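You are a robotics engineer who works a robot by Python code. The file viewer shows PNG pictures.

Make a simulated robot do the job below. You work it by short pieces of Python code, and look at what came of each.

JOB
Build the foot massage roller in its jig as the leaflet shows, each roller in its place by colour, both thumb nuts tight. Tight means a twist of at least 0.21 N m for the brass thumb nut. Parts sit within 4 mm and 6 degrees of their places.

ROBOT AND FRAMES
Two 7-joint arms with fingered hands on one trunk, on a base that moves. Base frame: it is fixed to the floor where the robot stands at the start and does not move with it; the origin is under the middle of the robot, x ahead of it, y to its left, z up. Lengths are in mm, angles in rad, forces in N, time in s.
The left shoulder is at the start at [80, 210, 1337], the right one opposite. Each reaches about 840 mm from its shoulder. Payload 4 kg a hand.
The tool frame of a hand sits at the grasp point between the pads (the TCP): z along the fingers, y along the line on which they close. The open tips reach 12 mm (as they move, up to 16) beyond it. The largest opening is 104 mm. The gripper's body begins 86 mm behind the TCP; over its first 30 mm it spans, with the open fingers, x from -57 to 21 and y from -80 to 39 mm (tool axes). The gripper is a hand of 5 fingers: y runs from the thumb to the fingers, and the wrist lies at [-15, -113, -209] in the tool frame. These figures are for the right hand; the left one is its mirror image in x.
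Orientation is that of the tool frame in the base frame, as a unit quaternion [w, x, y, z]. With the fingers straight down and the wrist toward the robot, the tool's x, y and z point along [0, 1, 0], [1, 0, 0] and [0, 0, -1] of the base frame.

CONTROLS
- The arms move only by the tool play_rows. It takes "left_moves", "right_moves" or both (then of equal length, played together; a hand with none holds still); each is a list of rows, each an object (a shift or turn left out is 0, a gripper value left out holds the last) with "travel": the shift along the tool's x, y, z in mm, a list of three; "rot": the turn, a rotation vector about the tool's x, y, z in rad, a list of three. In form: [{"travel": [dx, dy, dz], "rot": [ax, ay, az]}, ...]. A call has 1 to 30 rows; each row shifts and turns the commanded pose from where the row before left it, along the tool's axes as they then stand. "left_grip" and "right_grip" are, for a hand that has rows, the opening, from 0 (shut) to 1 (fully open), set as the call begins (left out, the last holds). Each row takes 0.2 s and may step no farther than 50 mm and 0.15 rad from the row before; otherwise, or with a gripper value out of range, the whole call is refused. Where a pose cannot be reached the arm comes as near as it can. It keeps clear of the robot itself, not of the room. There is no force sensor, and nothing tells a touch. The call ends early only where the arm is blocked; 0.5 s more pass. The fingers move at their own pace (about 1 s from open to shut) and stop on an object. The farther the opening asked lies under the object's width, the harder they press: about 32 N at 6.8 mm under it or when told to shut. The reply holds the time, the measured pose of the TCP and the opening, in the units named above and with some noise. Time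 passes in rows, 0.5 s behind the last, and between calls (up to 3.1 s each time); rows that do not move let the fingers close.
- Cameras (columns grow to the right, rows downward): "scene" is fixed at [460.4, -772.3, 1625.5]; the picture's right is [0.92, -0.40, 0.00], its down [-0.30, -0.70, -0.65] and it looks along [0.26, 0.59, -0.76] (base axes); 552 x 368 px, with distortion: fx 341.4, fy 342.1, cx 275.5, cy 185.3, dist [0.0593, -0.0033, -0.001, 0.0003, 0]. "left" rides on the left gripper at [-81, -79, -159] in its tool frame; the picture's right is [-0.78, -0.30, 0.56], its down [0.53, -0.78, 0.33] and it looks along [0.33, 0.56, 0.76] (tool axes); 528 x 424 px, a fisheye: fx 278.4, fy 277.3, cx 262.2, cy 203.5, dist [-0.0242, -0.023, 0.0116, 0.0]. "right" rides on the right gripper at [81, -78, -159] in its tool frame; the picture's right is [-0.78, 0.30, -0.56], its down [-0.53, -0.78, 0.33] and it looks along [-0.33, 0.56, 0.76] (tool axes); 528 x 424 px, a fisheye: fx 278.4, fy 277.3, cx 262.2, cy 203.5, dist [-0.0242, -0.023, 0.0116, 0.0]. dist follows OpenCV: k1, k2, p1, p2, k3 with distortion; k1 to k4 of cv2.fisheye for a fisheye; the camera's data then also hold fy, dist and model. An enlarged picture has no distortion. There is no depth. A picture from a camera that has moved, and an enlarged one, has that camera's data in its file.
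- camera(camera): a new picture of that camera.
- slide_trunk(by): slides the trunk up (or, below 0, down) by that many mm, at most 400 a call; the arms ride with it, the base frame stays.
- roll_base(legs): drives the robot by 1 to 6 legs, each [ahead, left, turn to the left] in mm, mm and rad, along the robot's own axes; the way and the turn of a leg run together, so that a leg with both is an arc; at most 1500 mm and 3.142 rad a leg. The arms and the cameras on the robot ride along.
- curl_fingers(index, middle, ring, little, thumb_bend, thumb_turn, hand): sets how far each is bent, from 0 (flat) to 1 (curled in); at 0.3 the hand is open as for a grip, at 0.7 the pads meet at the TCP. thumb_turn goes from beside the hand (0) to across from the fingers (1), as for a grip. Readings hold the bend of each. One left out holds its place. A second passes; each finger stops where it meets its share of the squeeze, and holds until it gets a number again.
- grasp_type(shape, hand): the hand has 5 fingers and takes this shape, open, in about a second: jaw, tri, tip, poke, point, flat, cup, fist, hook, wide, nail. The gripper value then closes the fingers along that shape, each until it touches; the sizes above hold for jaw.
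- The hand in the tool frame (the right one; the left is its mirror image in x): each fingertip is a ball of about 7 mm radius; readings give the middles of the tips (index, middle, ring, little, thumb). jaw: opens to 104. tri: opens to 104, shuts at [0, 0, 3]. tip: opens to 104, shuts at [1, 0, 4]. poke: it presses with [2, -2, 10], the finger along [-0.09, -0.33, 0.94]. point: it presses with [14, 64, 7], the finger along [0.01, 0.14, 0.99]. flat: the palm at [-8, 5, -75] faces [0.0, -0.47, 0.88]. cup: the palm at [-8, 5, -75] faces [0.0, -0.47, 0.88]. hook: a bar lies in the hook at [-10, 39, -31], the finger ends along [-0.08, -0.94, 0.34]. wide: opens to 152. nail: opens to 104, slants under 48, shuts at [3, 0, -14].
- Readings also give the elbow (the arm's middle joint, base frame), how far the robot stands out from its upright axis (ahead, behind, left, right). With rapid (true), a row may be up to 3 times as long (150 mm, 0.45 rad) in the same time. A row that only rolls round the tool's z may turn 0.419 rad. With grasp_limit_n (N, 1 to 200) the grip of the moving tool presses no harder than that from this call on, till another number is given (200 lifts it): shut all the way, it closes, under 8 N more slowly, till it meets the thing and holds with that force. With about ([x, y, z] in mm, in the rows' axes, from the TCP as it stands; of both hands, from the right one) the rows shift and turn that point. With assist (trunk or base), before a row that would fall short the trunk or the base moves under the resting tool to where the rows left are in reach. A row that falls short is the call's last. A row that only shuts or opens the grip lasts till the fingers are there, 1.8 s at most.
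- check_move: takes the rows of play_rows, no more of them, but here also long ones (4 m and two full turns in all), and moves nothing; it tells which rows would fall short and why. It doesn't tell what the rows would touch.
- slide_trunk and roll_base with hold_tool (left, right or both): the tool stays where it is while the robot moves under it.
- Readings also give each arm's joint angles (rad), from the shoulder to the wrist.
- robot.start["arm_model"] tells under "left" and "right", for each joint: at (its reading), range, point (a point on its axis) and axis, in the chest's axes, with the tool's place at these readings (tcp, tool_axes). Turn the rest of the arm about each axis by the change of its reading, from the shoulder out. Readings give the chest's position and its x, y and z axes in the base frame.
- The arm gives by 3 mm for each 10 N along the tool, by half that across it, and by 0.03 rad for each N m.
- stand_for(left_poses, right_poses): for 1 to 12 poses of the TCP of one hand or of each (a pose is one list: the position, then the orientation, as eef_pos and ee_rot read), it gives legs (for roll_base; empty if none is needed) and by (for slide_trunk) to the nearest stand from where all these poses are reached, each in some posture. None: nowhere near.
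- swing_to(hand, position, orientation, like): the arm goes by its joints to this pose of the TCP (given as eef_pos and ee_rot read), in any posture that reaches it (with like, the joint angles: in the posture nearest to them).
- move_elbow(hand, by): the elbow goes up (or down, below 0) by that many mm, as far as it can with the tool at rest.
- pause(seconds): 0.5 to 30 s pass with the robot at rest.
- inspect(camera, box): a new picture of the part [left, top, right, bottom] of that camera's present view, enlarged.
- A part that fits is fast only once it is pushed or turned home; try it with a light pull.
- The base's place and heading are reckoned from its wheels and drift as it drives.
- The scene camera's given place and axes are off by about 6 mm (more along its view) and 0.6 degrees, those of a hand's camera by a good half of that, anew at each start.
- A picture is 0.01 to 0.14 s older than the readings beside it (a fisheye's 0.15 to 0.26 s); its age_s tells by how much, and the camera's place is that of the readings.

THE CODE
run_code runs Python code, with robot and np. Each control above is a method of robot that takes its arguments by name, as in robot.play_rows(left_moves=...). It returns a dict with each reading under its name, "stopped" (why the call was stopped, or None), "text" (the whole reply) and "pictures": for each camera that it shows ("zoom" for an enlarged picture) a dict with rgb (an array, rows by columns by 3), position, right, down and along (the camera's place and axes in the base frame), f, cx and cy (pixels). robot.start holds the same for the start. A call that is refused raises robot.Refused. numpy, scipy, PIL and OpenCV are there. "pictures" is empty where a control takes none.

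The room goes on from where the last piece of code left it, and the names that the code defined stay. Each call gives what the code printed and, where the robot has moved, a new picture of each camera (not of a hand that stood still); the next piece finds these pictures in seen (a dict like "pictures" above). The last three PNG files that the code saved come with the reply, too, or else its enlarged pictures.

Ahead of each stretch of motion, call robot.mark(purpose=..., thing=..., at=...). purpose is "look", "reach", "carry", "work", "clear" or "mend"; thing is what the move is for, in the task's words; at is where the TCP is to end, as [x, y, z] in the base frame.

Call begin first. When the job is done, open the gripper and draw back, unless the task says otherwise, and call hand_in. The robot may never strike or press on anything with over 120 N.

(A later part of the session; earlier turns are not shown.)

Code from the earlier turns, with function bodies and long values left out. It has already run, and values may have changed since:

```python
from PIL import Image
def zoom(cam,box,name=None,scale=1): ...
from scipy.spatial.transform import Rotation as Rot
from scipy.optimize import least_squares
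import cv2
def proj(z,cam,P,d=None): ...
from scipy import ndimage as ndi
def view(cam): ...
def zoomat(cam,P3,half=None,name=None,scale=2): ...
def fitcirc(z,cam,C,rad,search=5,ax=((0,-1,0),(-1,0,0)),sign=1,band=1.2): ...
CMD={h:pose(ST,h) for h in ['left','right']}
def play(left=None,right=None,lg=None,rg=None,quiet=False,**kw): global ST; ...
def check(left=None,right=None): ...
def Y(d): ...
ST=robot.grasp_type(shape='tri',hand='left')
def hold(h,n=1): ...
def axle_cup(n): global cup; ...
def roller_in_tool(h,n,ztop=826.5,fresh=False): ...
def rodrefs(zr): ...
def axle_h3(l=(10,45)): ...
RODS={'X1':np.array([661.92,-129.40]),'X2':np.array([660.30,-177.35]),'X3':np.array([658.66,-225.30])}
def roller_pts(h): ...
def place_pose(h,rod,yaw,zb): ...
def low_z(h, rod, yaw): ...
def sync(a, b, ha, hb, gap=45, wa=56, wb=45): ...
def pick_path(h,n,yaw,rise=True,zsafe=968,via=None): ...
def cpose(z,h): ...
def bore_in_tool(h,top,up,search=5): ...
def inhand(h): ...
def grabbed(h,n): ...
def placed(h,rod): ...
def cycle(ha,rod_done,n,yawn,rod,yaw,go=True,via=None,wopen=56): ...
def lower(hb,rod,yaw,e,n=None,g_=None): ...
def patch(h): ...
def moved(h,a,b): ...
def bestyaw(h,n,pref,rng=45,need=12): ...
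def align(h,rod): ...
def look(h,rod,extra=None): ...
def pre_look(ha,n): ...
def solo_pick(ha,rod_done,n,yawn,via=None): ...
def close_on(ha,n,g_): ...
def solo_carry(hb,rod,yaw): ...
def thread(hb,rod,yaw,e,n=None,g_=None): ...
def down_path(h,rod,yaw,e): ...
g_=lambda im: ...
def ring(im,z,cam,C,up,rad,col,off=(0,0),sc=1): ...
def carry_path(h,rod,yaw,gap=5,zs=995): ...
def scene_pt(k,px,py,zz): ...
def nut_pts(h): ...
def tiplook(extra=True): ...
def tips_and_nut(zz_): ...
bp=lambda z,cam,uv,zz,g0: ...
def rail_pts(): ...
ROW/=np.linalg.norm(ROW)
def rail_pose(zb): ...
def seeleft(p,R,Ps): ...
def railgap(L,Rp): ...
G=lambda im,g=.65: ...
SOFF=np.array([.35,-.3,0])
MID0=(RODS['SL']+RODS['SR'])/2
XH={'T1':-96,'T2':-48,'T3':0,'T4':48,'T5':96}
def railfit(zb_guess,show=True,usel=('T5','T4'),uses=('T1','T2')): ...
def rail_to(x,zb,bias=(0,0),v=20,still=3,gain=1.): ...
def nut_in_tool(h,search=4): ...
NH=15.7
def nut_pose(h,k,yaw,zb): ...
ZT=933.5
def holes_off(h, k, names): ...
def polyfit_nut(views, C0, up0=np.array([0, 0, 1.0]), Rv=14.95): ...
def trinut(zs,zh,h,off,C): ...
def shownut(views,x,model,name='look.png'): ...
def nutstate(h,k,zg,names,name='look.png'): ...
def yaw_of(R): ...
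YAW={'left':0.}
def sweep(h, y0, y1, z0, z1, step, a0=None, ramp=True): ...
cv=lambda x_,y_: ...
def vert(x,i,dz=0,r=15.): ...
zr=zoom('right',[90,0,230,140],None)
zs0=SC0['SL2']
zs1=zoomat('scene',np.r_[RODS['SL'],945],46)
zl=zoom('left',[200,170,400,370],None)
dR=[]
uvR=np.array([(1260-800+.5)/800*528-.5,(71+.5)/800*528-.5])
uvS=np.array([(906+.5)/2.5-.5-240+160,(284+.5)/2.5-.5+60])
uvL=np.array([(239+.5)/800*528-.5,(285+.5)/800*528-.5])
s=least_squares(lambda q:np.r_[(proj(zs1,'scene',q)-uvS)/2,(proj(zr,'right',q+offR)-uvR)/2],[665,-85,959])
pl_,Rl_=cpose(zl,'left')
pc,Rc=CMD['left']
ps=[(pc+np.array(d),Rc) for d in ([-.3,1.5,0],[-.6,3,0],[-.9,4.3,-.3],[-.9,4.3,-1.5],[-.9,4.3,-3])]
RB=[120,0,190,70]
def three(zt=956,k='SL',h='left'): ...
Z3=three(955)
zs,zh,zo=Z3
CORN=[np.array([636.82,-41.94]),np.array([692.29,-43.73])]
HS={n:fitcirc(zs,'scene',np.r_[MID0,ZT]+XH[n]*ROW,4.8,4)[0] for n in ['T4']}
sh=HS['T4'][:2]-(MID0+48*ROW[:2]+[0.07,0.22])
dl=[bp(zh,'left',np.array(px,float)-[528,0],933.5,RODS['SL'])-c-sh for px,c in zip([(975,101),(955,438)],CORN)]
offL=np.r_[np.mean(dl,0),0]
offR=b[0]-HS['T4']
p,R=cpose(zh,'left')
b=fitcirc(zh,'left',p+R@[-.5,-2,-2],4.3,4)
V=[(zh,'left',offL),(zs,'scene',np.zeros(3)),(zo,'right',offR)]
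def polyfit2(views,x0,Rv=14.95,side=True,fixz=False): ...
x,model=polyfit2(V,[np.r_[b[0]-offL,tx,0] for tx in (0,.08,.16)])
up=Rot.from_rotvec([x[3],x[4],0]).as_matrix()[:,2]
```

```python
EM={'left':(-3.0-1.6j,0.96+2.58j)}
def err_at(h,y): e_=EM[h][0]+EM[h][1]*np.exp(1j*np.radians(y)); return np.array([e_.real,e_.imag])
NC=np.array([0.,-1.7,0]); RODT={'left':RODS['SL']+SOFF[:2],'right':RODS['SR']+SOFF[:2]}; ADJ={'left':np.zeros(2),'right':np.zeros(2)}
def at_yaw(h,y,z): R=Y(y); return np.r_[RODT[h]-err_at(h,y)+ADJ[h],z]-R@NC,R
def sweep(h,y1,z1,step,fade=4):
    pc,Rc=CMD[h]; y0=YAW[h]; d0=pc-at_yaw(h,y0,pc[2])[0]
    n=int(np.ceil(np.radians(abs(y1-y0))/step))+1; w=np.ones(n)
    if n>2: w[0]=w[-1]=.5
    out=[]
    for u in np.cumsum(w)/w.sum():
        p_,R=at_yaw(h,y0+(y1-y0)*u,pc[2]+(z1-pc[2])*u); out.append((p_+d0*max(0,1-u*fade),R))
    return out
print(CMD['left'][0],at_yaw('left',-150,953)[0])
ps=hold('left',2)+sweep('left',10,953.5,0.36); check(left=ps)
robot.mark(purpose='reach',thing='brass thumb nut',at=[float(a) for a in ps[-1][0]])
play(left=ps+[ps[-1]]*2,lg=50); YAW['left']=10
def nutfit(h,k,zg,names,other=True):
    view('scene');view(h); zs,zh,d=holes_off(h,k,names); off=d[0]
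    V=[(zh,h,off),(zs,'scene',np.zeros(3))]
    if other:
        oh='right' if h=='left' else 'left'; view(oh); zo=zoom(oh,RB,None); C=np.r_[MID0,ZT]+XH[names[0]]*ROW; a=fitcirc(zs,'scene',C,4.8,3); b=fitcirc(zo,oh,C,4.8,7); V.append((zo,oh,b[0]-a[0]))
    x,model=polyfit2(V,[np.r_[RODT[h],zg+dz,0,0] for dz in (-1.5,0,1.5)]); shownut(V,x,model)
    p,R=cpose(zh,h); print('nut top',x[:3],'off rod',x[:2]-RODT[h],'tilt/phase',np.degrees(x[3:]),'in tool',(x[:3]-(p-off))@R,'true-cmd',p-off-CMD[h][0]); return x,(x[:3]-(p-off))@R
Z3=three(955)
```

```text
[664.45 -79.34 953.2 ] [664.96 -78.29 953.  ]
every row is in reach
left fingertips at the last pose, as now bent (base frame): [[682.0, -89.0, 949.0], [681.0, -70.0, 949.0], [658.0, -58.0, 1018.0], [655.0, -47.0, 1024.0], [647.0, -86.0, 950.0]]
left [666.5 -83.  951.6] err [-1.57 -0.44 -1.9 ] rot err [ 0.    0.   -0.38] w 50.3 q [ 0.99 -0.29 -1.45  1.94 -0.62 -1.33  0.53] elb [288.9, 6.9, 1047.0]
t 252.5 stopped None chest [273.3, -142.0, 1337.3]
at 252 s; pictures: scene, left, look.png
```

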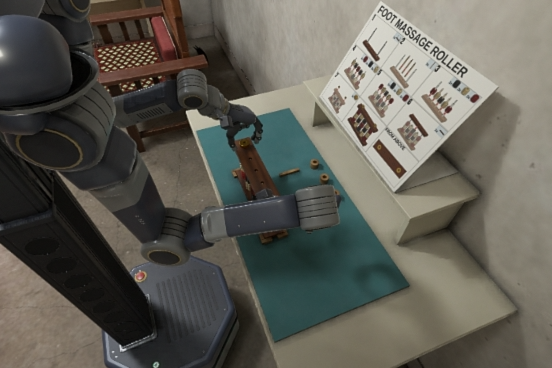

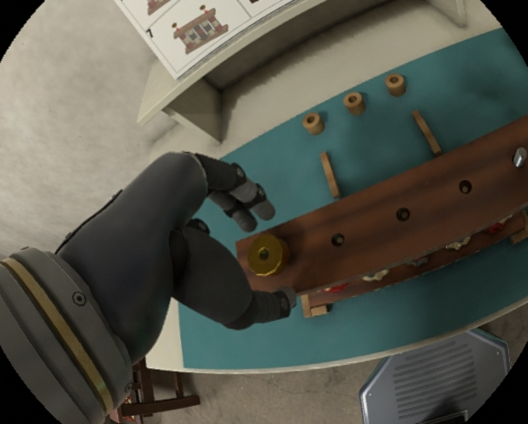

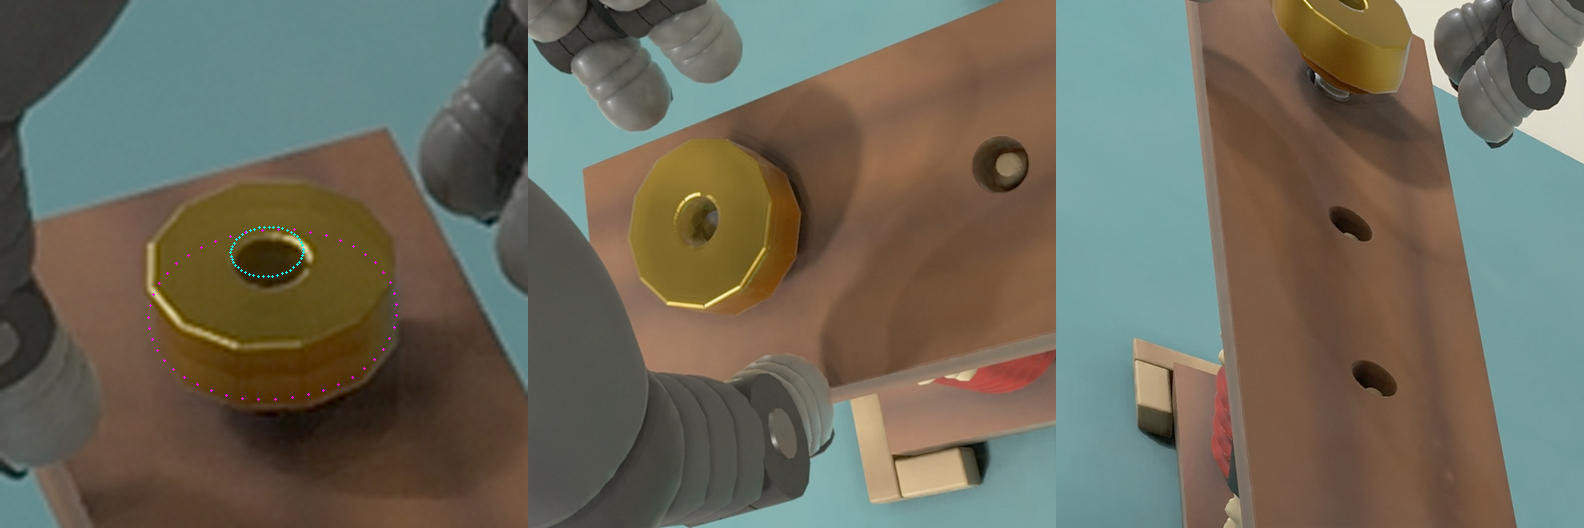

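```python
x,nt=nutfit('left','SL',954.5,['T4','T3'])
```

```text
T4 scene [ 0.12 -0.71] 4.80 0.85 left [ 1.56 -0.82] 4.84 1.00
   T3 scene [ 0.54 -0.72] 4.82 0.88 left [ 1.95 -1.1 ] 4.83 1.00
nut top [664.25 -81.69 952.86] off rod [0.36 0.06] tilt/phase [-0.73 -0.76 24.91] in tool [-0.04 -1.22 -0.65] true-cmd [-2.62  1.12 -1.29]
at 252 s; pictures: look.png
```

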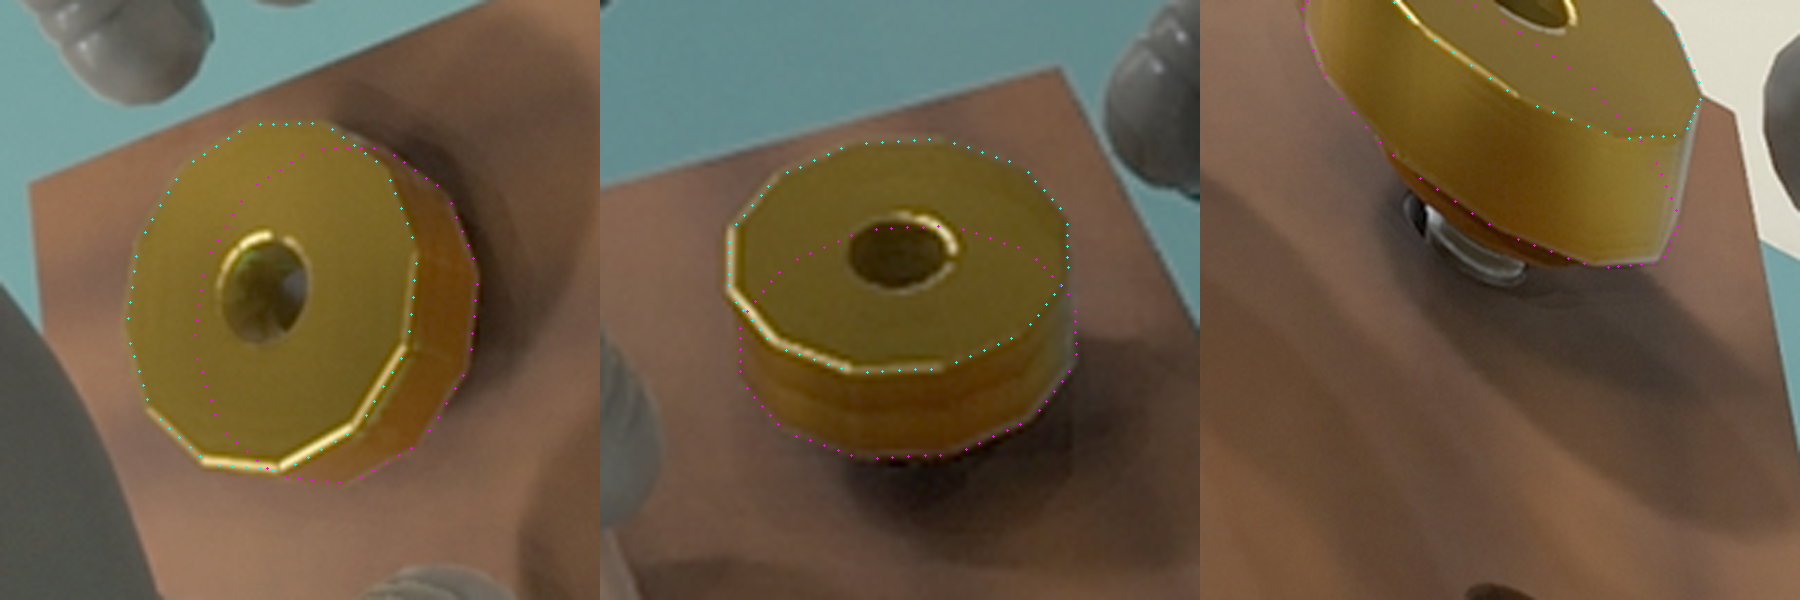

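```python
def stroke(h,y1,zg,z1,lim=14,step=0.3,nclose=5):
    pc,Rc=CMD[h]; pg=np.r_[pc[:2],zg]; sv=CMD[h]; CMD[h]=(pg,Rc); ps=[(pg,Rc)]*nclose+sweep(h,y1,z1,step); CMD[h]=sv
    robot.mark(purpose='work',thing='brass thumb nut',at=[float(a) for a in ps[-1][0]])
    play(**{h:ps+[ps[-1]],h[0]+'g':0},grasp_limit_n=lim); YAW[h]=y1; print(ST[h+'_fingertips'])
stroke('left',-145,952.3,950.5)
Z3=three(952.4)
```

```text
left [662.6 -77.9 949.9] err [-2.2   0.56 -0.6 ] rot err [0.   0.   1.32] w 21.6 q [ 0.41  0.78 -1.11  1.29  1.31 -1.84 -1.77] elb [530.9, 164.1, 1116.8]
t 256.2 stopped None chest [274.5, -141.6, 1336.2]
[[-8.9, 14.0, 3.2], [8.2, 18.1, 3.5], [24.9, -4.6, -66.3], [37.4, -4.9, -70.7], [0.8, -19.4, 2.6]]
at 256 s; pictures: scene, left, look.png
```

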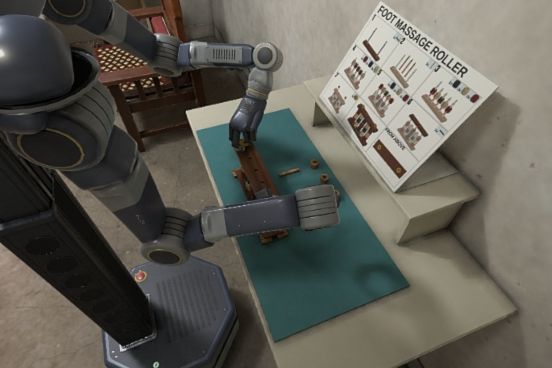

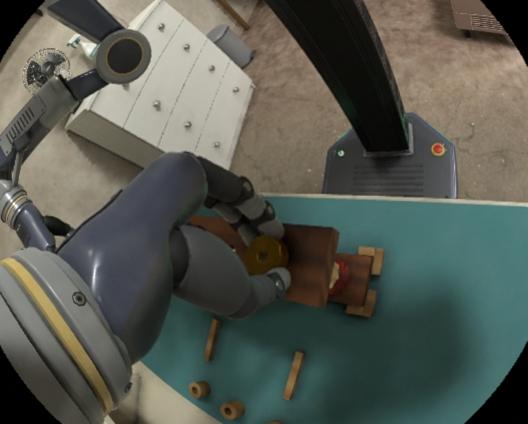

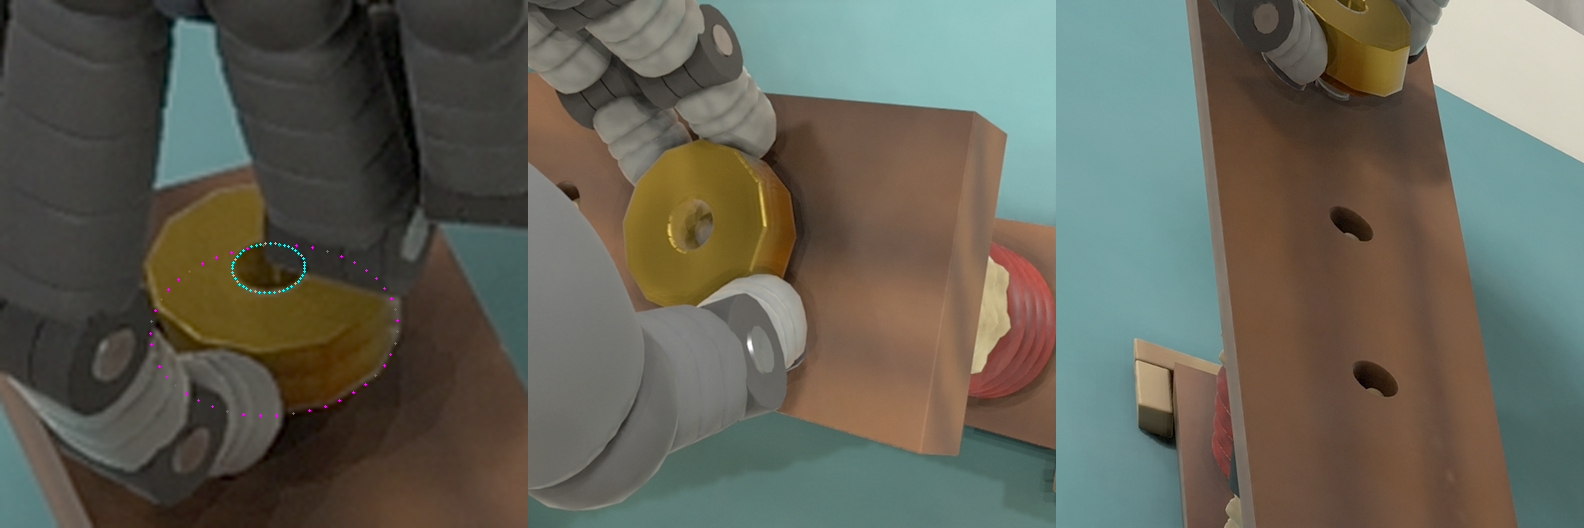

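```python
def nutfix(Z3,h,zg,hole):
    zs,zh,zo=Z3; oh='right' if h=='left' else 'left'; C=np.r_[MID0,ZT]+XH[hole]*ROW; a=fitcirc(zs,'scene',C,4.8,3); b=fitcirc(zo,oh,C,4.8,7); print('hole',a[0][:2]-C[:2],a[1:3],b[1:3])
    V=[(zs,'scene',np.zeros(3)),(zo,oh,b[0]-a[0])]
    x,model=polyfit2(V,[np.r_[RODT[h],zg+dz,0,0] for dz in (-1,0,1)]); shownut(V,x,model)
    print('nut top',x[:3],'off rod',x[:2]-RODT[h],'tilt',np.degrees(x[3:5]),'phase',np.degrees(x[5])%30); return x
x=nutfix(Z3,'left',952.3,'T4')
zh=Z3[1]; p,R=cpose(zh,'left'); b=fitcirc(zh,'left',p+R@[-.5,-2,-2],4.3,4); print('tool',(b[0]-p)@R,b[1:3])
```

```text
hole [ 0.12 -0.64] (np.float64(4.811032810946659), np.float64(0.8611111111111112)) (np.float64(4.8372443070322415), np.float64(0.8472222222222222))
nut top [663.91 -82.88 953.46] off rod [ 0.02 -1.13] tilt [-1.9  -1.46] phase 3.7995578715589637
tool [-0.04 -4.24 -2.  ] (np.float64(4.155679675616318), np.float64(0.3055555555555556))
at 256 s; pictures: look.png
```

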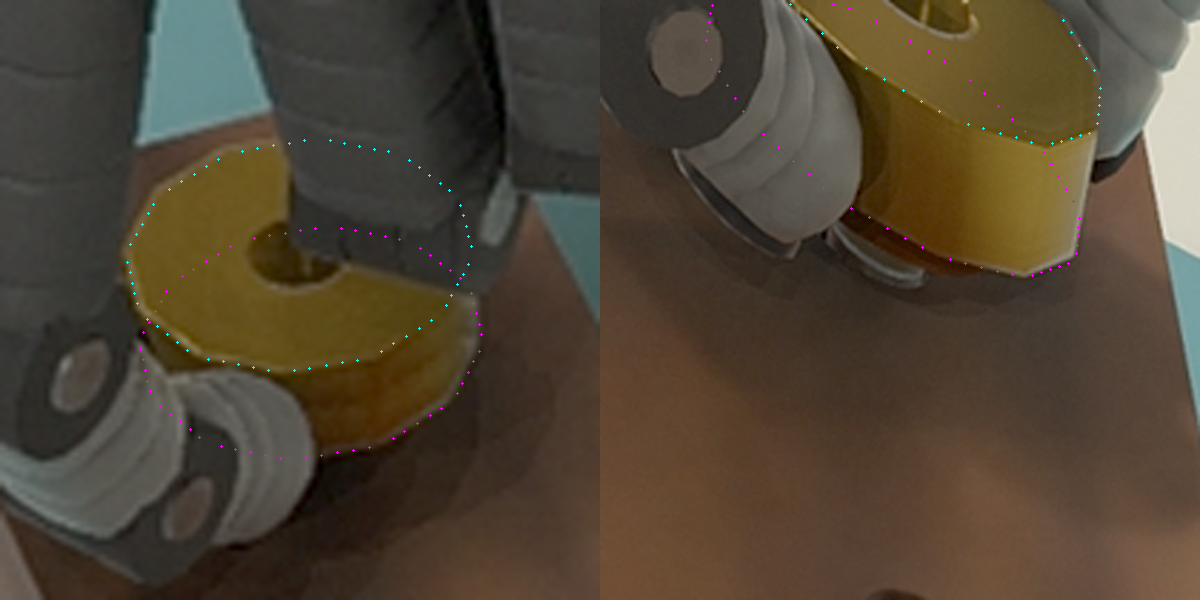

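```python
def back(h,y1,z1,w=44):
    ps=hold(h,2)+sweep(h,y1,z1,0.38)
    robot.mark(purpose='reach',thing='brass thumb nut',at=[float(a) for a in ps[-1][0]])
    play(**{h:ps+[ps[-1]],h[0]+'g':w}); YAW[h]=y1
back('left',10,952.0,46)
x,nt=nutfit('left','SL',952.3,['T4','T3'])
```

```text
left [667.5 -81.4 952.9] err [-0.57  1.16  0.9 ] rot err [-2.82 -0.25  2.43] w 46.3 q [ 1.04 -0.38 -1.42  1.94 -0.66 -1.27  0.44] elb [274.3, -17.2, 1060.9]
t 259.9 stopped None chest [273.5, -143.0, 1337.2]
   T4 scene [ 0.09 -0.72] 4.80 0.83 left [ 1.89 -2.24] 4.81 0.99
   T3 scene [ 0.49 -0.7 ] 4.84 0.88 left [ 3.16 -2.28] 4.82 1.00
nut top [664.06 -81.79 952.45] off rod [ 0.17 -0.04] tilt/phase [-0.91  0.42  6.35] in tool [-1.12 -1.68 -1.08] true-cmd [-2.55  2.17 -0.64]
at 260 s; pictures: scene, left, look.png
```

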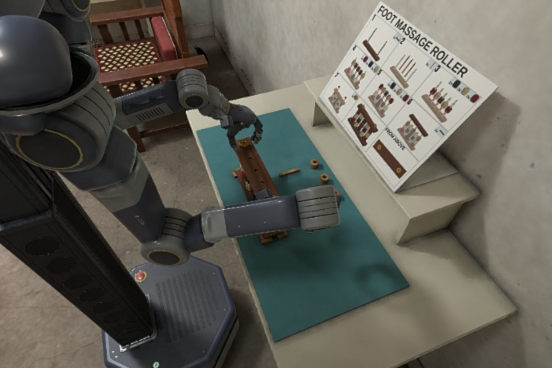

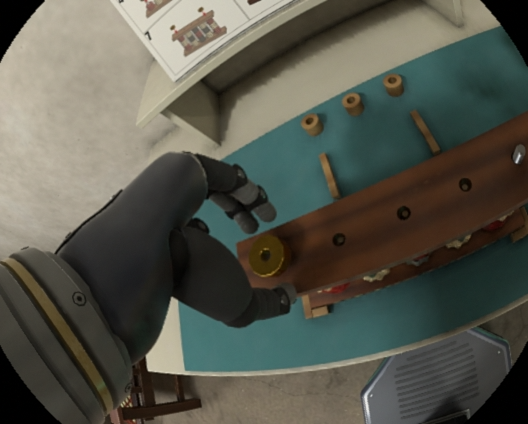

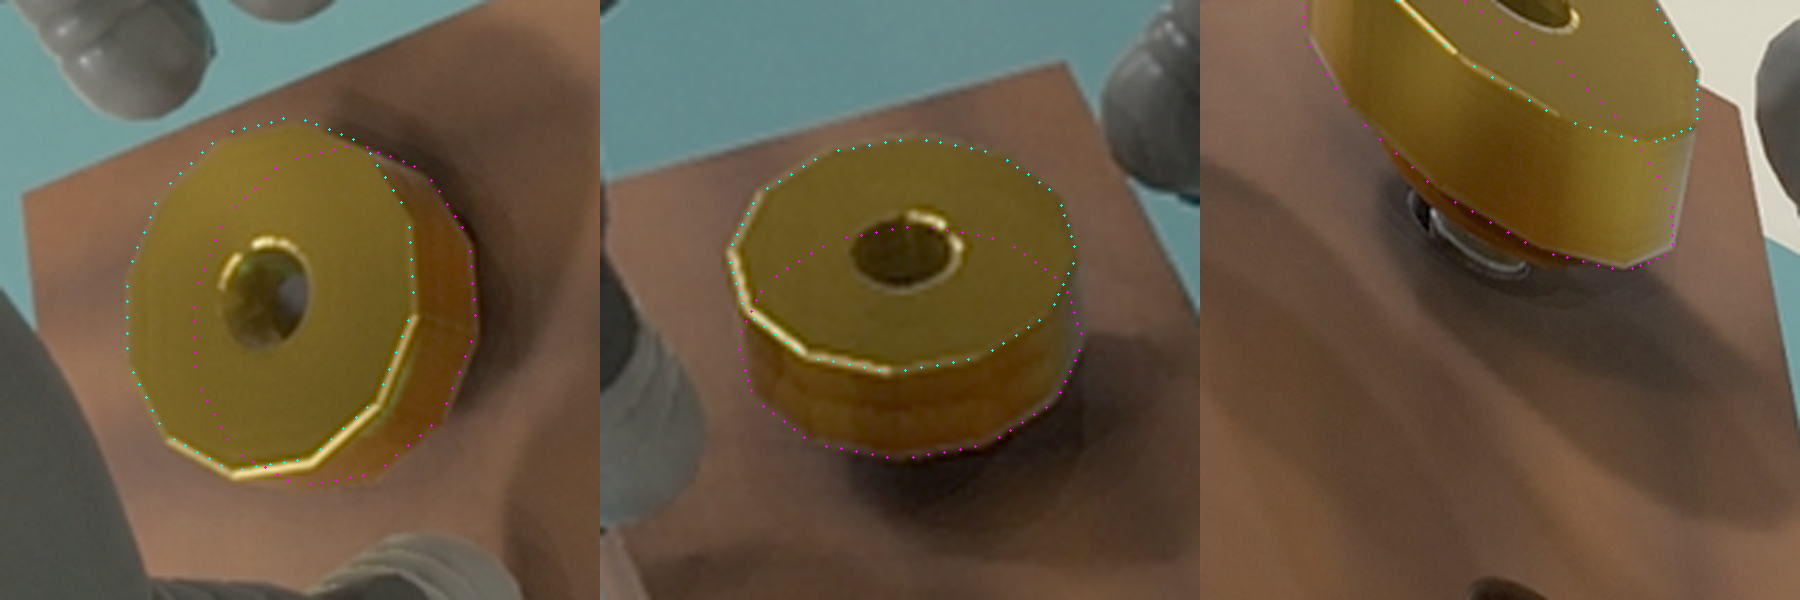

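```python
LOG={'left':[(952.86,24.9),(952.45,6.35)],'right':[]}
ztop=952.45
for i in range(2):
    stroke('left',-170,ztop-0.3,ztop-1.0,step=0.36)
    if ST['stopped']: break
    back('left',3,ztop-0.9,44)
    if ST['stopped']: break
    x,nt=nutfit('left','SL',ztop-0.6,['T4','T3']); LOG['left'].append((x[2],np.degrees(x[5])%30)); dz=ztop-x[2]; ztop=x[2]
    if dz<0.25 or np.abs(nt[:2]-NC[:2]).max()>3: break
print(LOG)
```

```text
left [663.5 -77.5 950.1] err [-2.21  0.24 -1.35] rot err [-1.78  4.1  -3.2 ] w 22.2 q [ 0.3   1.   -1.39  1.16  1.54 -1.84 -2.08] elb [586.2, 160.0, 1171.2]
t 264.3 stopped None chest [272.6, -141.7, 1337.1]
[[-9.7, 15.1, 3.4], [9.2, 16.6, 4.0], [24.5, -4.6, -65.2], [37.3, -5.9, -70.7], [0.2, -21.4, 1.6]]
left [667.1 -81.1 951.2] err [-0.66  1.59 -0.35] rot err [ 1.38  1.45 -1.45] w 44.1 q [ 1.45  0.06 -2.1   1.96 -0.36 -1.43  0.68] elb [337.2, 98.6, 1039.2]
t 268.0 stopped None chest [272.7, -141.3, 1334.7]
   T4 scene [-0.25 -0.22] 4.79 0.83 left [-1.68  1.1 ] 4.78 1.00
   T3 scene [ 0.26 -0.24] 4.81 0.90 left [-1.38  1.41] 4.77 1.00
nut top [663.78 -81.77 952.05] off rod [-0.11 -0.02] tilt/phase [-0.72 -0.59 10.49] in tool [ 0.02 -3.72 -1.36] true-cmd [-0.27  1.09 -0.86]
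left [664.5 -76.4 951.1] err [-1.21  1.34  0.05] rot err [ 0.    0.   -0.38] w 20.0 q [ 0.3   1.   -1.39  1.16  1.54 -1.83 -2.08] elb [586.1, 161.3, 1173.7]
t 272.4 stopped None chest [273.5, -141.2, 1335.9]
[[-8.9, 14.4, 3.7], [8.5, 17.6, 4.0], [24.8, -4.6, -66.7], [36.2, -6.2, -70.7], [0.6, -19.4, 2.8]]
left [666.6 -81.8 949.8] err [-1.16  0.89 -1.35] rot err [ 1.45 -1.38  4.2 ] w 44.0 q [ 1.46  0.07 -2.11  1.96 -0.36 -1.42  0.7 ] elb [339.2, 102.6, 1039.1]
t 276.1 stopped None chest [271.8, -141.8, 1337.7]
   T4 scene [-0.04 -0.57] 4.80 0.85 left [-0.16 -0.32] 4.79 1.00
   T3 scene [ 0.36 -0.62] 4.82 0.90 left [ 0.39 -0.09] 4.78 1.00
nut top [663.84 -82.22 951.51] off rod [-0.05 -0.47] tilt/phase [-0.4 -0.2 25. ] in tool [-0.81 -3.72 -2.71] true-cmd [-0.25  1.48 -2.34]
{'left': [(952.86, 24.9), (952.45, 6.35), (np.float64(952.0494006620547), np.float64(10.485775515185205)), (np.float64(951.5053173805611), np.float64(25.00425096402388))], 'right': []}
at 276 s; pictures: scene, left, look.png
```

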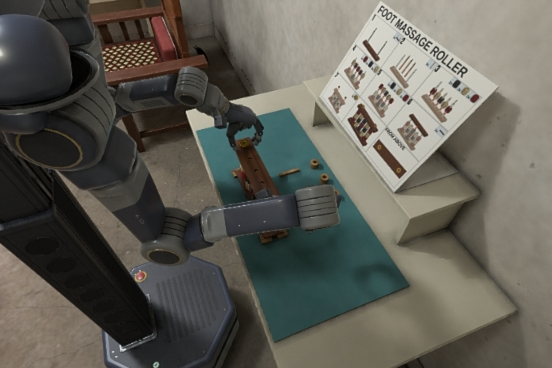

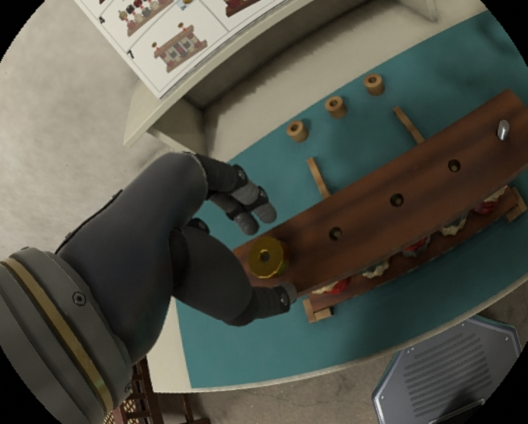

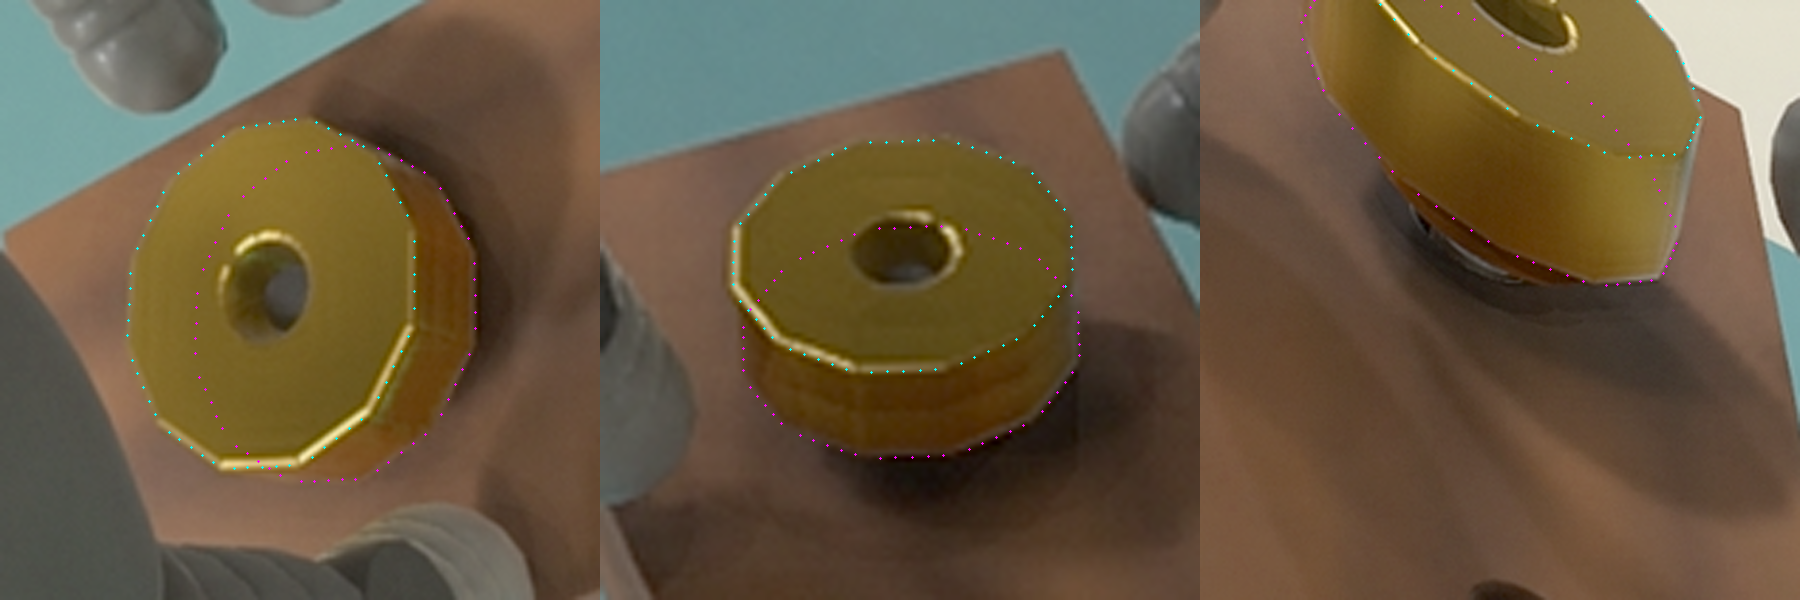

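```python
EM['left']=(-2.5-1.25j,1.7+2.55j)
def stroke(h,y1,zg,z1,lim=14,step=0.36,nclose=4,dxy=(0,0)):
    pg,Rc=at_yaw(h,YAW[h],zg); pg=pg+np.r_[dxy,0]; sv=CMD[h]; CMD[h]=(pg,Rc); ps=[(pg,Rc)]*nclose+sweep(h,y1,z1,step); CMD[h]=sv
    robot.mark(purpose='work',thing='brass thumb nut',at=[float(a) for a in ps[-1][0]])
    play(**{h:ps+[ps[-1]],h[0]+'g':0},grasp_limit_n=lim); YAW[h]=y1; print(ST[h+'_fingertips'])
ztop=951.25
for i in range(2):
    stroke('left',-172,ztop+0.1,ztop-0.8)
    if ST['stopped']: break
    back('left',3,ztop-0.5,44)
    if ST['stopped']: break
    x,nt=nutfit('left','SL',ztop-0.6,['T4','T3']); LOG['left'].append((round(x[2],2),round(np.degrees(x[5])%30,1))); dz=ztop-x[2]; ztop=min(ztop-0.3,x[2])
    if dz<0.1 or np.abs(nt[:2]-NC[:2]).max()>3: break
print(LOG)
```

```text
left [665.5 -76.1 948.5] err [-0.54  1.87 -1.95] rot err [-0.2   2.82  1.98] w 20.5 q [ 0.29  1.   -1.38  1.15  1.52 -1.85 -2.11] elb [586.0, 157.7, 1173.2]
t 279.6 stopped None chest [273.4, -140.8, 1337.2]
[[-9.1, 15.1, 2.4], [9.0, 17.1, 3.6], [24.8, -3.5, -66.5], [37.0, -5.1, -71.3], [-1.9, -19.0, 2.7]]
left [666.2 -82.  949.2] err [-0.32  1.05 -1.55] rot err [ 2.75  2.9  -1.45] w 42.9 q [ 1.48  0.08 -2.15  1.96 -0.35 -1.42  0.7 ] elb [341.7, 105.2, 1036.8]
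t 283.7 stopped None chest [272.2, -141.1, 1336.9]
   T4 scene [-0.09 -0.58] 4.81 0.88 left [-0.09  0.69] 4.81 1.00
   T3 scene [ 0.33 -0.6 ] 4.81 0.88 left [0.31 0.76] 4.80 1.00
nut top [663.98 -82.04 950.8 ] off rod [ 0.09 -0.29] tilt/phase [-0.49 -0.51 35.06] in tool [-1.14 -1.22 -2.92] true-cmd [-1.4   2.22 -2.86]
left [664.1 -78.  947.4] err [-1.94 -0.03 -2.6 ] rot err [-1.51  1.31 -5.17] w 20.1 q [ 0.29  1.02 -1.42  1.15  1.55 -1.83 -2.11] elb [588.7, 158.2, 1175.8]
t 287.5 stopped None chest [274.7, -141.4, 1335.7]
[[-8.4, 15.1, 4.7], [10.2, 16.8, 3.2], [25.8, -3.6, -66.1], [37.4, -5.5, -71.1], [-0.8, -20.1, 2.4]]
left [664.5 -83.2 950.3] err [-2.02 -0.15 -0.  ] rot err [-2.9   2.75  1.38] w 44.0 q [ 1.43  0.09 -2.1   1.97 -0.35 -1.43  0.71] elb [339.8, 104.4, 1039.4]
t 291.4 stopped None chest [272.7, -141.5, 1336.7]
   T4 scene [-0.22 -0.59] 4.82 0.82 left [-0.89 -0.6 ] 4.80 1.00
   T3 scene [ 0.23 -0.62] 4.81 0.86 left [-0.55 -0.45] 4.78 1.00
nut top [663.8  -82.1  950.24] off rod [-0.09 -0.35] tilt/phase [-0.41 -0.18  9.67] in tool [ 0.42 -0.53 -1.26] true-cmd [-2.18  0.56 -1.33]
{'left': [(952.86, 24.9), (952.45, 6.35), (np.float64(952.0494006620547), np.float64(10.485775515185205)), (np.float64(951.5053173805611), np.float64(25.00425096402388)), (np.float64(950.8), np.float64(5.1)), (np.float64(950.24), np.float64(9.7))], 'right': []}
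at 291 s; pictures: scene, left, look.png
```

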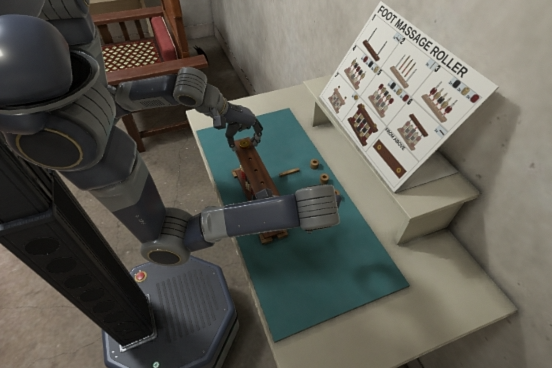

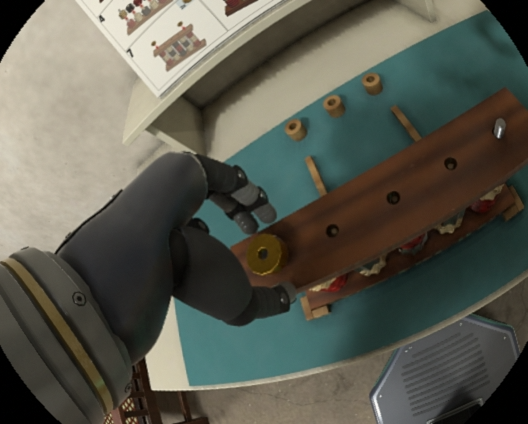

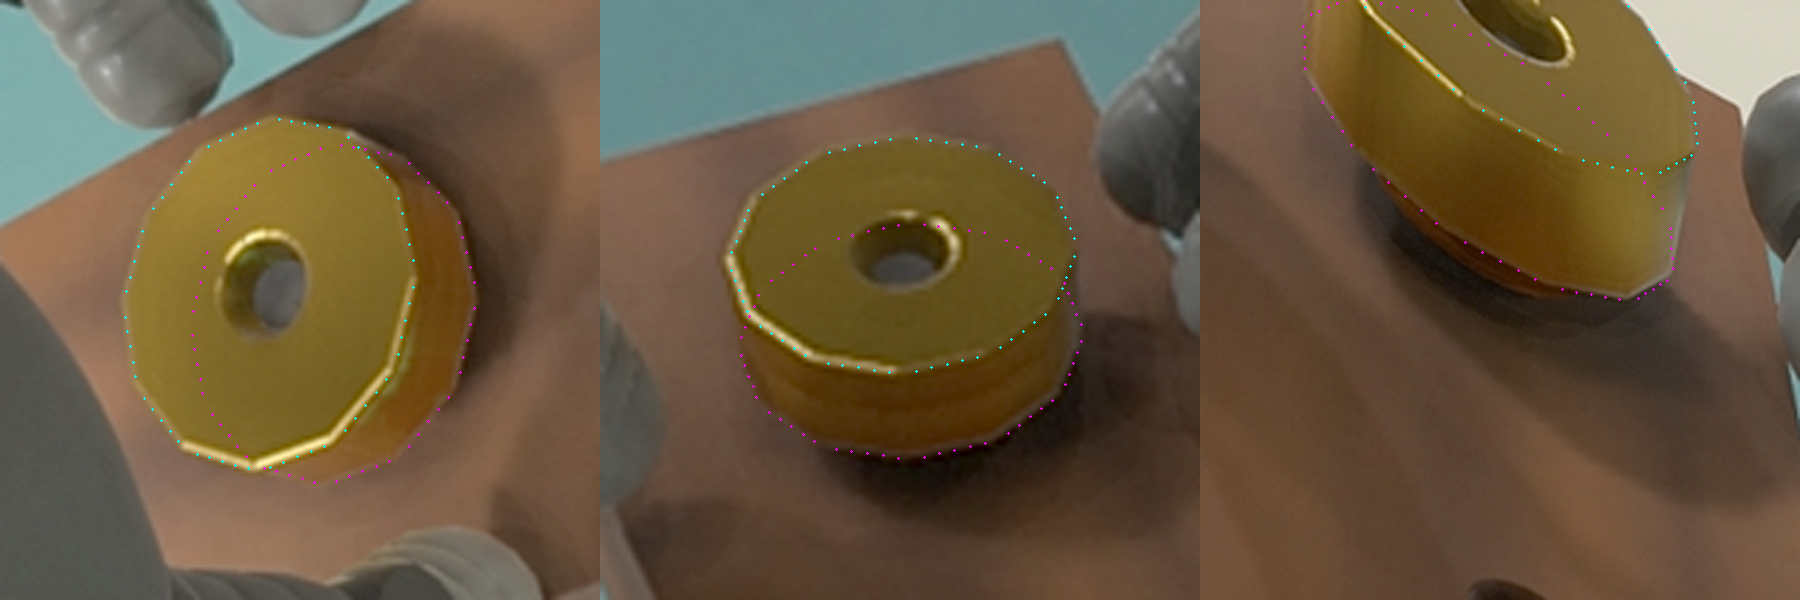

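```python
stroke('left',-172,950.2,949.6,step=0.26)
Z3=three(949.5); x=nutfix(Z3,'left',949.5,'T4'); Z3=three(949.5); print('phase if it followed',(9.7-175)%30)
```

```text
left [664.7 -76.5 948.3] err [-1.34  1.47 -1.3 ] rot err [ 1.31  1.51 -5.17] w 20.2 q [ 0.29  1.03 -1.43  1.15  1.56 -1.83 -2.12] elb [591.9, 160.6, 1179.3]
t 296.4 stopped None chest [273.4, -141.2, 1336.4]
[[-9.1, 14.2, 3.8], [9.2, 18.3, 2.8], [24.9, -5.4, -65.6], [38.3, -5.3, -70.5], [-1.8, -19.3, 3.2]]
hole [-0.29 -0.46] (np.float64(4.79088118453489), np.float64(0.8472222222222222)) (np.float64(4.742154374300384), np.float64(0.8472222222222222))
nut top [663.51 -81.64 949.2 ] off rod [-0.38  0.11] tilt [-2.06 -0.31] phase 16.67457384182205
phase if it followed 14.699999999999989
at 296 s; pictures: scene, left, look.png
```

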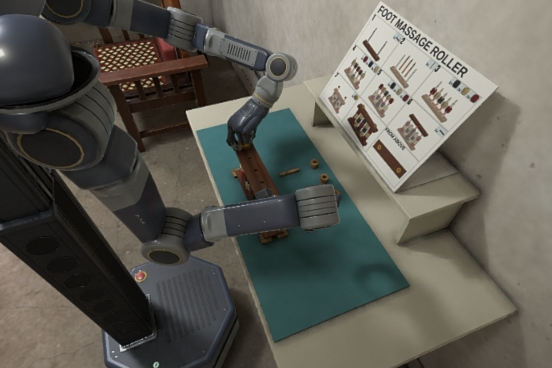

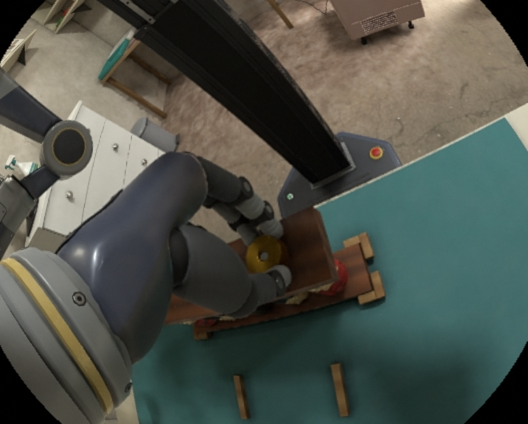

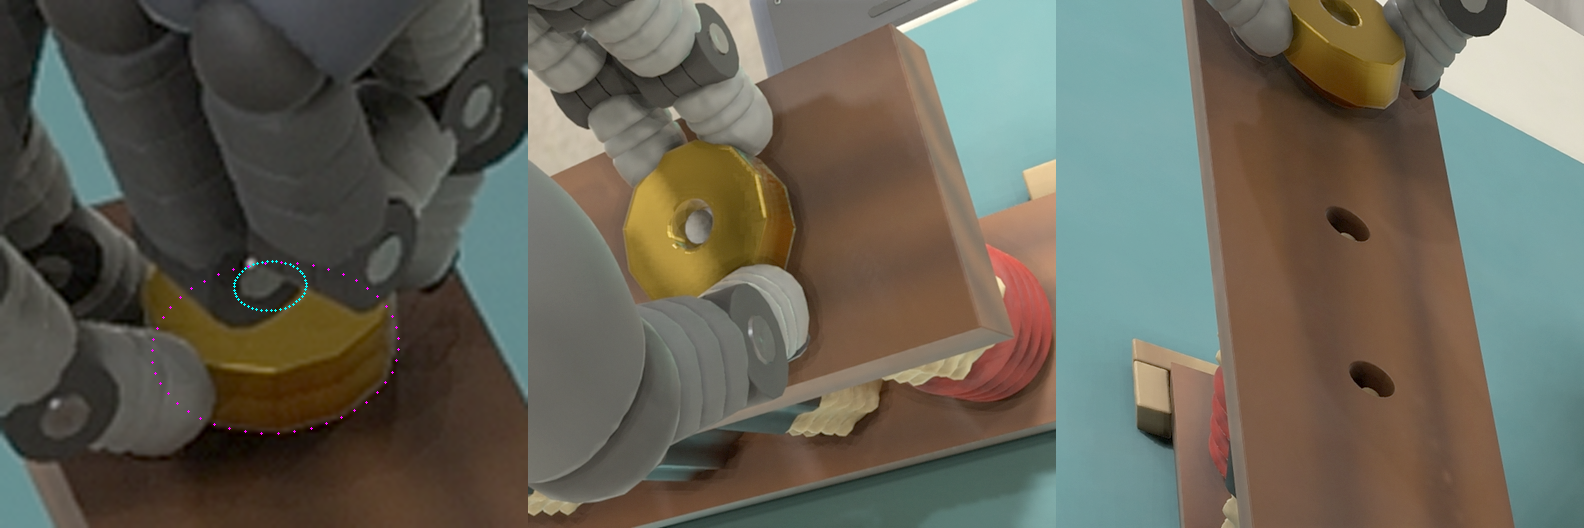

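```python
back('left',3,949.8,44)
x,nt=nutfit('left','SL',949.5,['T4','T3']); LOG['left'].append((round(x[2],2),round(np.degrees(x[5])%30,1))); print(LOG['left'][-3:])
```

```text
left [664.1 -82.5 949.6] err [-2.42  0.55 -0.2 ] rot err [-2.68 -5.73  2.83] w 43.9 q [ 1.45  0.1  -2.13  1.96 -0.35 -1.42  0.73] elb [338.4, 110.1, 1041.4]
t 300.3 stopped None chest [273.1, -143.1, 1337.4]
   T4 scene [-0.31 -0.55] 4.78 0.82 left [-0.22 -1.  ] 4.81 1.00
   T3 scene [ 0.16 -0.59] 4.81 0.86 left [ 0.5  -0.91] 4.81 1.00
nut top [663.53 -82.13 949.66] off rod [-0.36 -0.38] tilt/phase [-0.34 -0.22 13.92] in tool [-0.49 -0.25 -1.61] true-cmd [-2.77  1.42 -1.75]
[(np.float64(950.8), np.float64(5.1)), (np.float64(950.24), np.float64(9.7)), (np.float64(949.66), np.float64(13.9))]
at 300 s; pictures: scene, left, look.png
```

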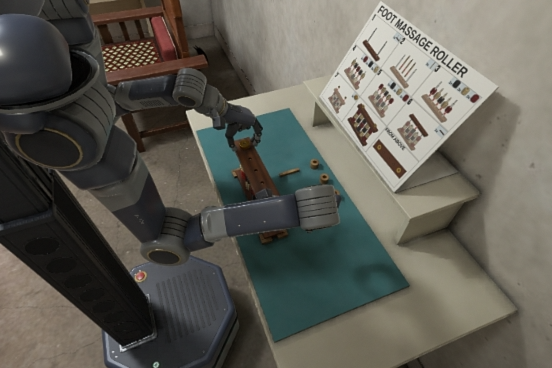

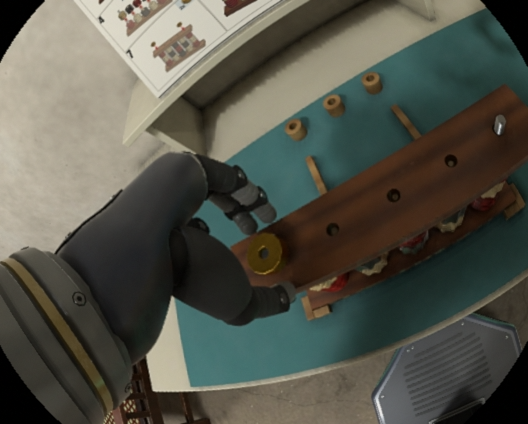

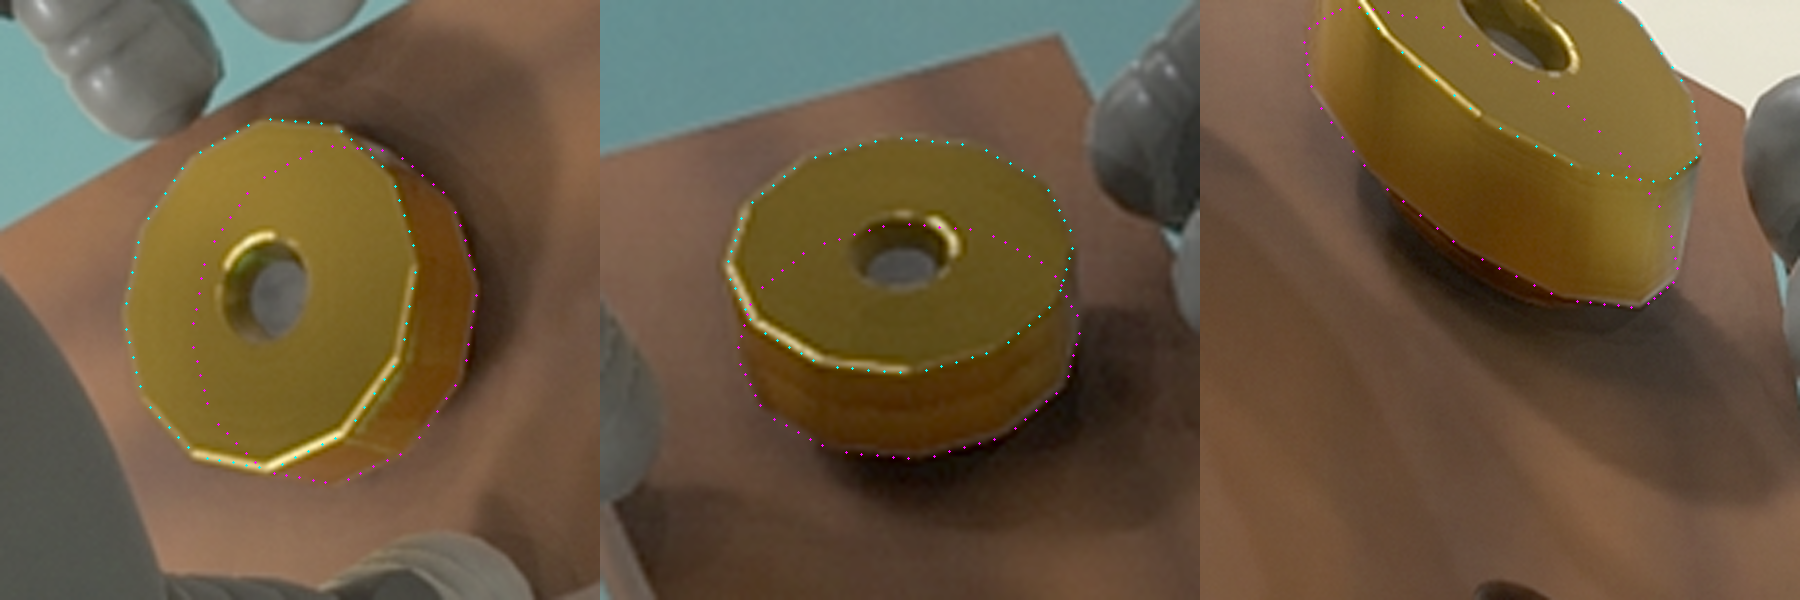

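```python
def phase_tool(h,zg=-1.7):
    view(h); z=zoom(h,[225,210,305,290] if h=='left' else [222,210,302,290],None); p,R=cpose(z,h)
    x,model=polyfit2([(z,h,np.zeros(3))],[np.r_[p+R@[dx,-2,zg],0,0] for dx in (-1,1)])
    ph=(np.degrees(x[5]))%30; yw=yaw_of(R); print('   nut in tool',(x[:3]-p)@R,'phase %.1f hand yaw %.1f phase in hand %.1f'%(ph,yw,(ph-yw)%30))
    V=[(z,h,np.zeros(3))]; shownut(V,x,model,'ph.png'); return ph,(ph-yw)%30,np.array(Image.open('ph.png').resize((400,400)))
def turn(h,y1,z1,lim,step=0.2):
    ps=sweep(h,y1,z1,step); robot.mark(purpose='work',thing='brass thumb nut',at=[float(a) for a in ps[-1][0]])
    play(**{h:ps+[ps[-1]],h[0]+'g':0},grasp_limit_n=lim); YAW[h]=y1; print(ST[h+'_fingertips'])
ph0,rel0,im=phase_tool('left'); ims=[im]
stroke('left',-40,949.9,949.8,step=0.2,lim=16)
for y1 in (-85,-130,-172,None):
    ph,rel,im=phase_tool('left'); ims.append(im); lag=(rel-rel0+8)%30-8; print('lag',lag)
    if lag>6 or y1 is None: break
    rel0=rel; turn('left',y1,949.6,16)
Image.fromarray(np.hstack(ims)).save('ph.png')
```

```text
nut in tool [-0.71 -0.65 -2.23] phase 13.5 hand yaw 3.0 phase in hand 10.4
left [663.5 -81.8 947.7] err [-1.25  0.65 -2.1 ] rot err [-4.47  0.12  0.95] w 19.8 q [ 1.41  0.26 -1.85  1.96  0.36 -1.24 -0.15] elb [346.2, 153.6, 1048.0]
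t 303.6 stopped None chest [273.3, -141.6, 1335.5]
[[-8.9, 15.9, 4.0], [9.4, 18.3, 3.4], [25.4, -6.0, -66.2], [36.8, -5.2, -69.4], [-1.0, -19.8, 2.7]]
   nut in tool [ 0.01 -1.07 -2.65] phase 2.5 hand yaw -40.1 phase in hand 12.6
lag 2.1300807800699744
left [661.5 -80.1 946.4] err [-2.35  0.62 -3.2 ] rot err [ 0.09 -2.   -1.23] w 20.2 q [ 0.94  0.57 -1.43  1.72  1.07 -1.35 -0.89] elb [432.9, 209.6, 1082.4]
t 305.1 stopped None chest [273.4, -141.5, 1335.5]
[[-8.9, 15.9, 4.0], [9.2, 19.7, 4.2], [25.4, -6.0, -66.2], [36.8, -5.2, -69.4], [0.1, -18.8, 3.5]]
   nut in tool [ 0.   -1.15 -3.43] phase 16.2 hand yaw -85.1 phase in hand 11.3
lag -1.2719293599559336
left [661.6 -78.  947.4] err [-2.84  0.86 -2.2 ] rot err [-1.88  0.68 -4.19] w 20.2 q [ 0.58  0.84 -1.35  1.39  1.46 -1.6  -1.54] elb [523.3, 206.5, 1131.1]
t 306.8 stopped None chest [274.7, -140.3, 1335.8]
[[-8.7, 14.0, 3.5], [8.5, 17.6, 4.3], [25.4, -6.0, -66.2], [36.8, -5.2, -69.4], [0.0, -19.7, 2.7]]
   nut in tool [ 0.42 -1.36 -2.04] phase 2.7 hand yaw -130.2 phase in hand 12.9
lag 1.5804395633717974
left [663.8 -76.6 947.3] err [-2.24  1.37 -2.3 ] rot err [ 3.94  4.53 -2.35] w 19.7 q [ 0.29  1.01 -1.4   1.15  1.54 -1.84 -2.11] elb [587.3, 159.7, 1174.0]
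t 308.4 stopped None chest [274.9, -140.5, 1336.1]
[[-8.7, 14.0, 3.5], [8.5, 17.6, 4.3], [25.4, -6.0, -66.2], [36.8, -5.2, -69.4], [-0.7, -18.7, 3.0]]
   nut in tool [-0.16 -1.68 -3.14] phase 18.8 hand yaw -172.0 phase in hand 10.8
lag -2.104807684137114
at 308 s; pictures: scene, left, ph.png
```

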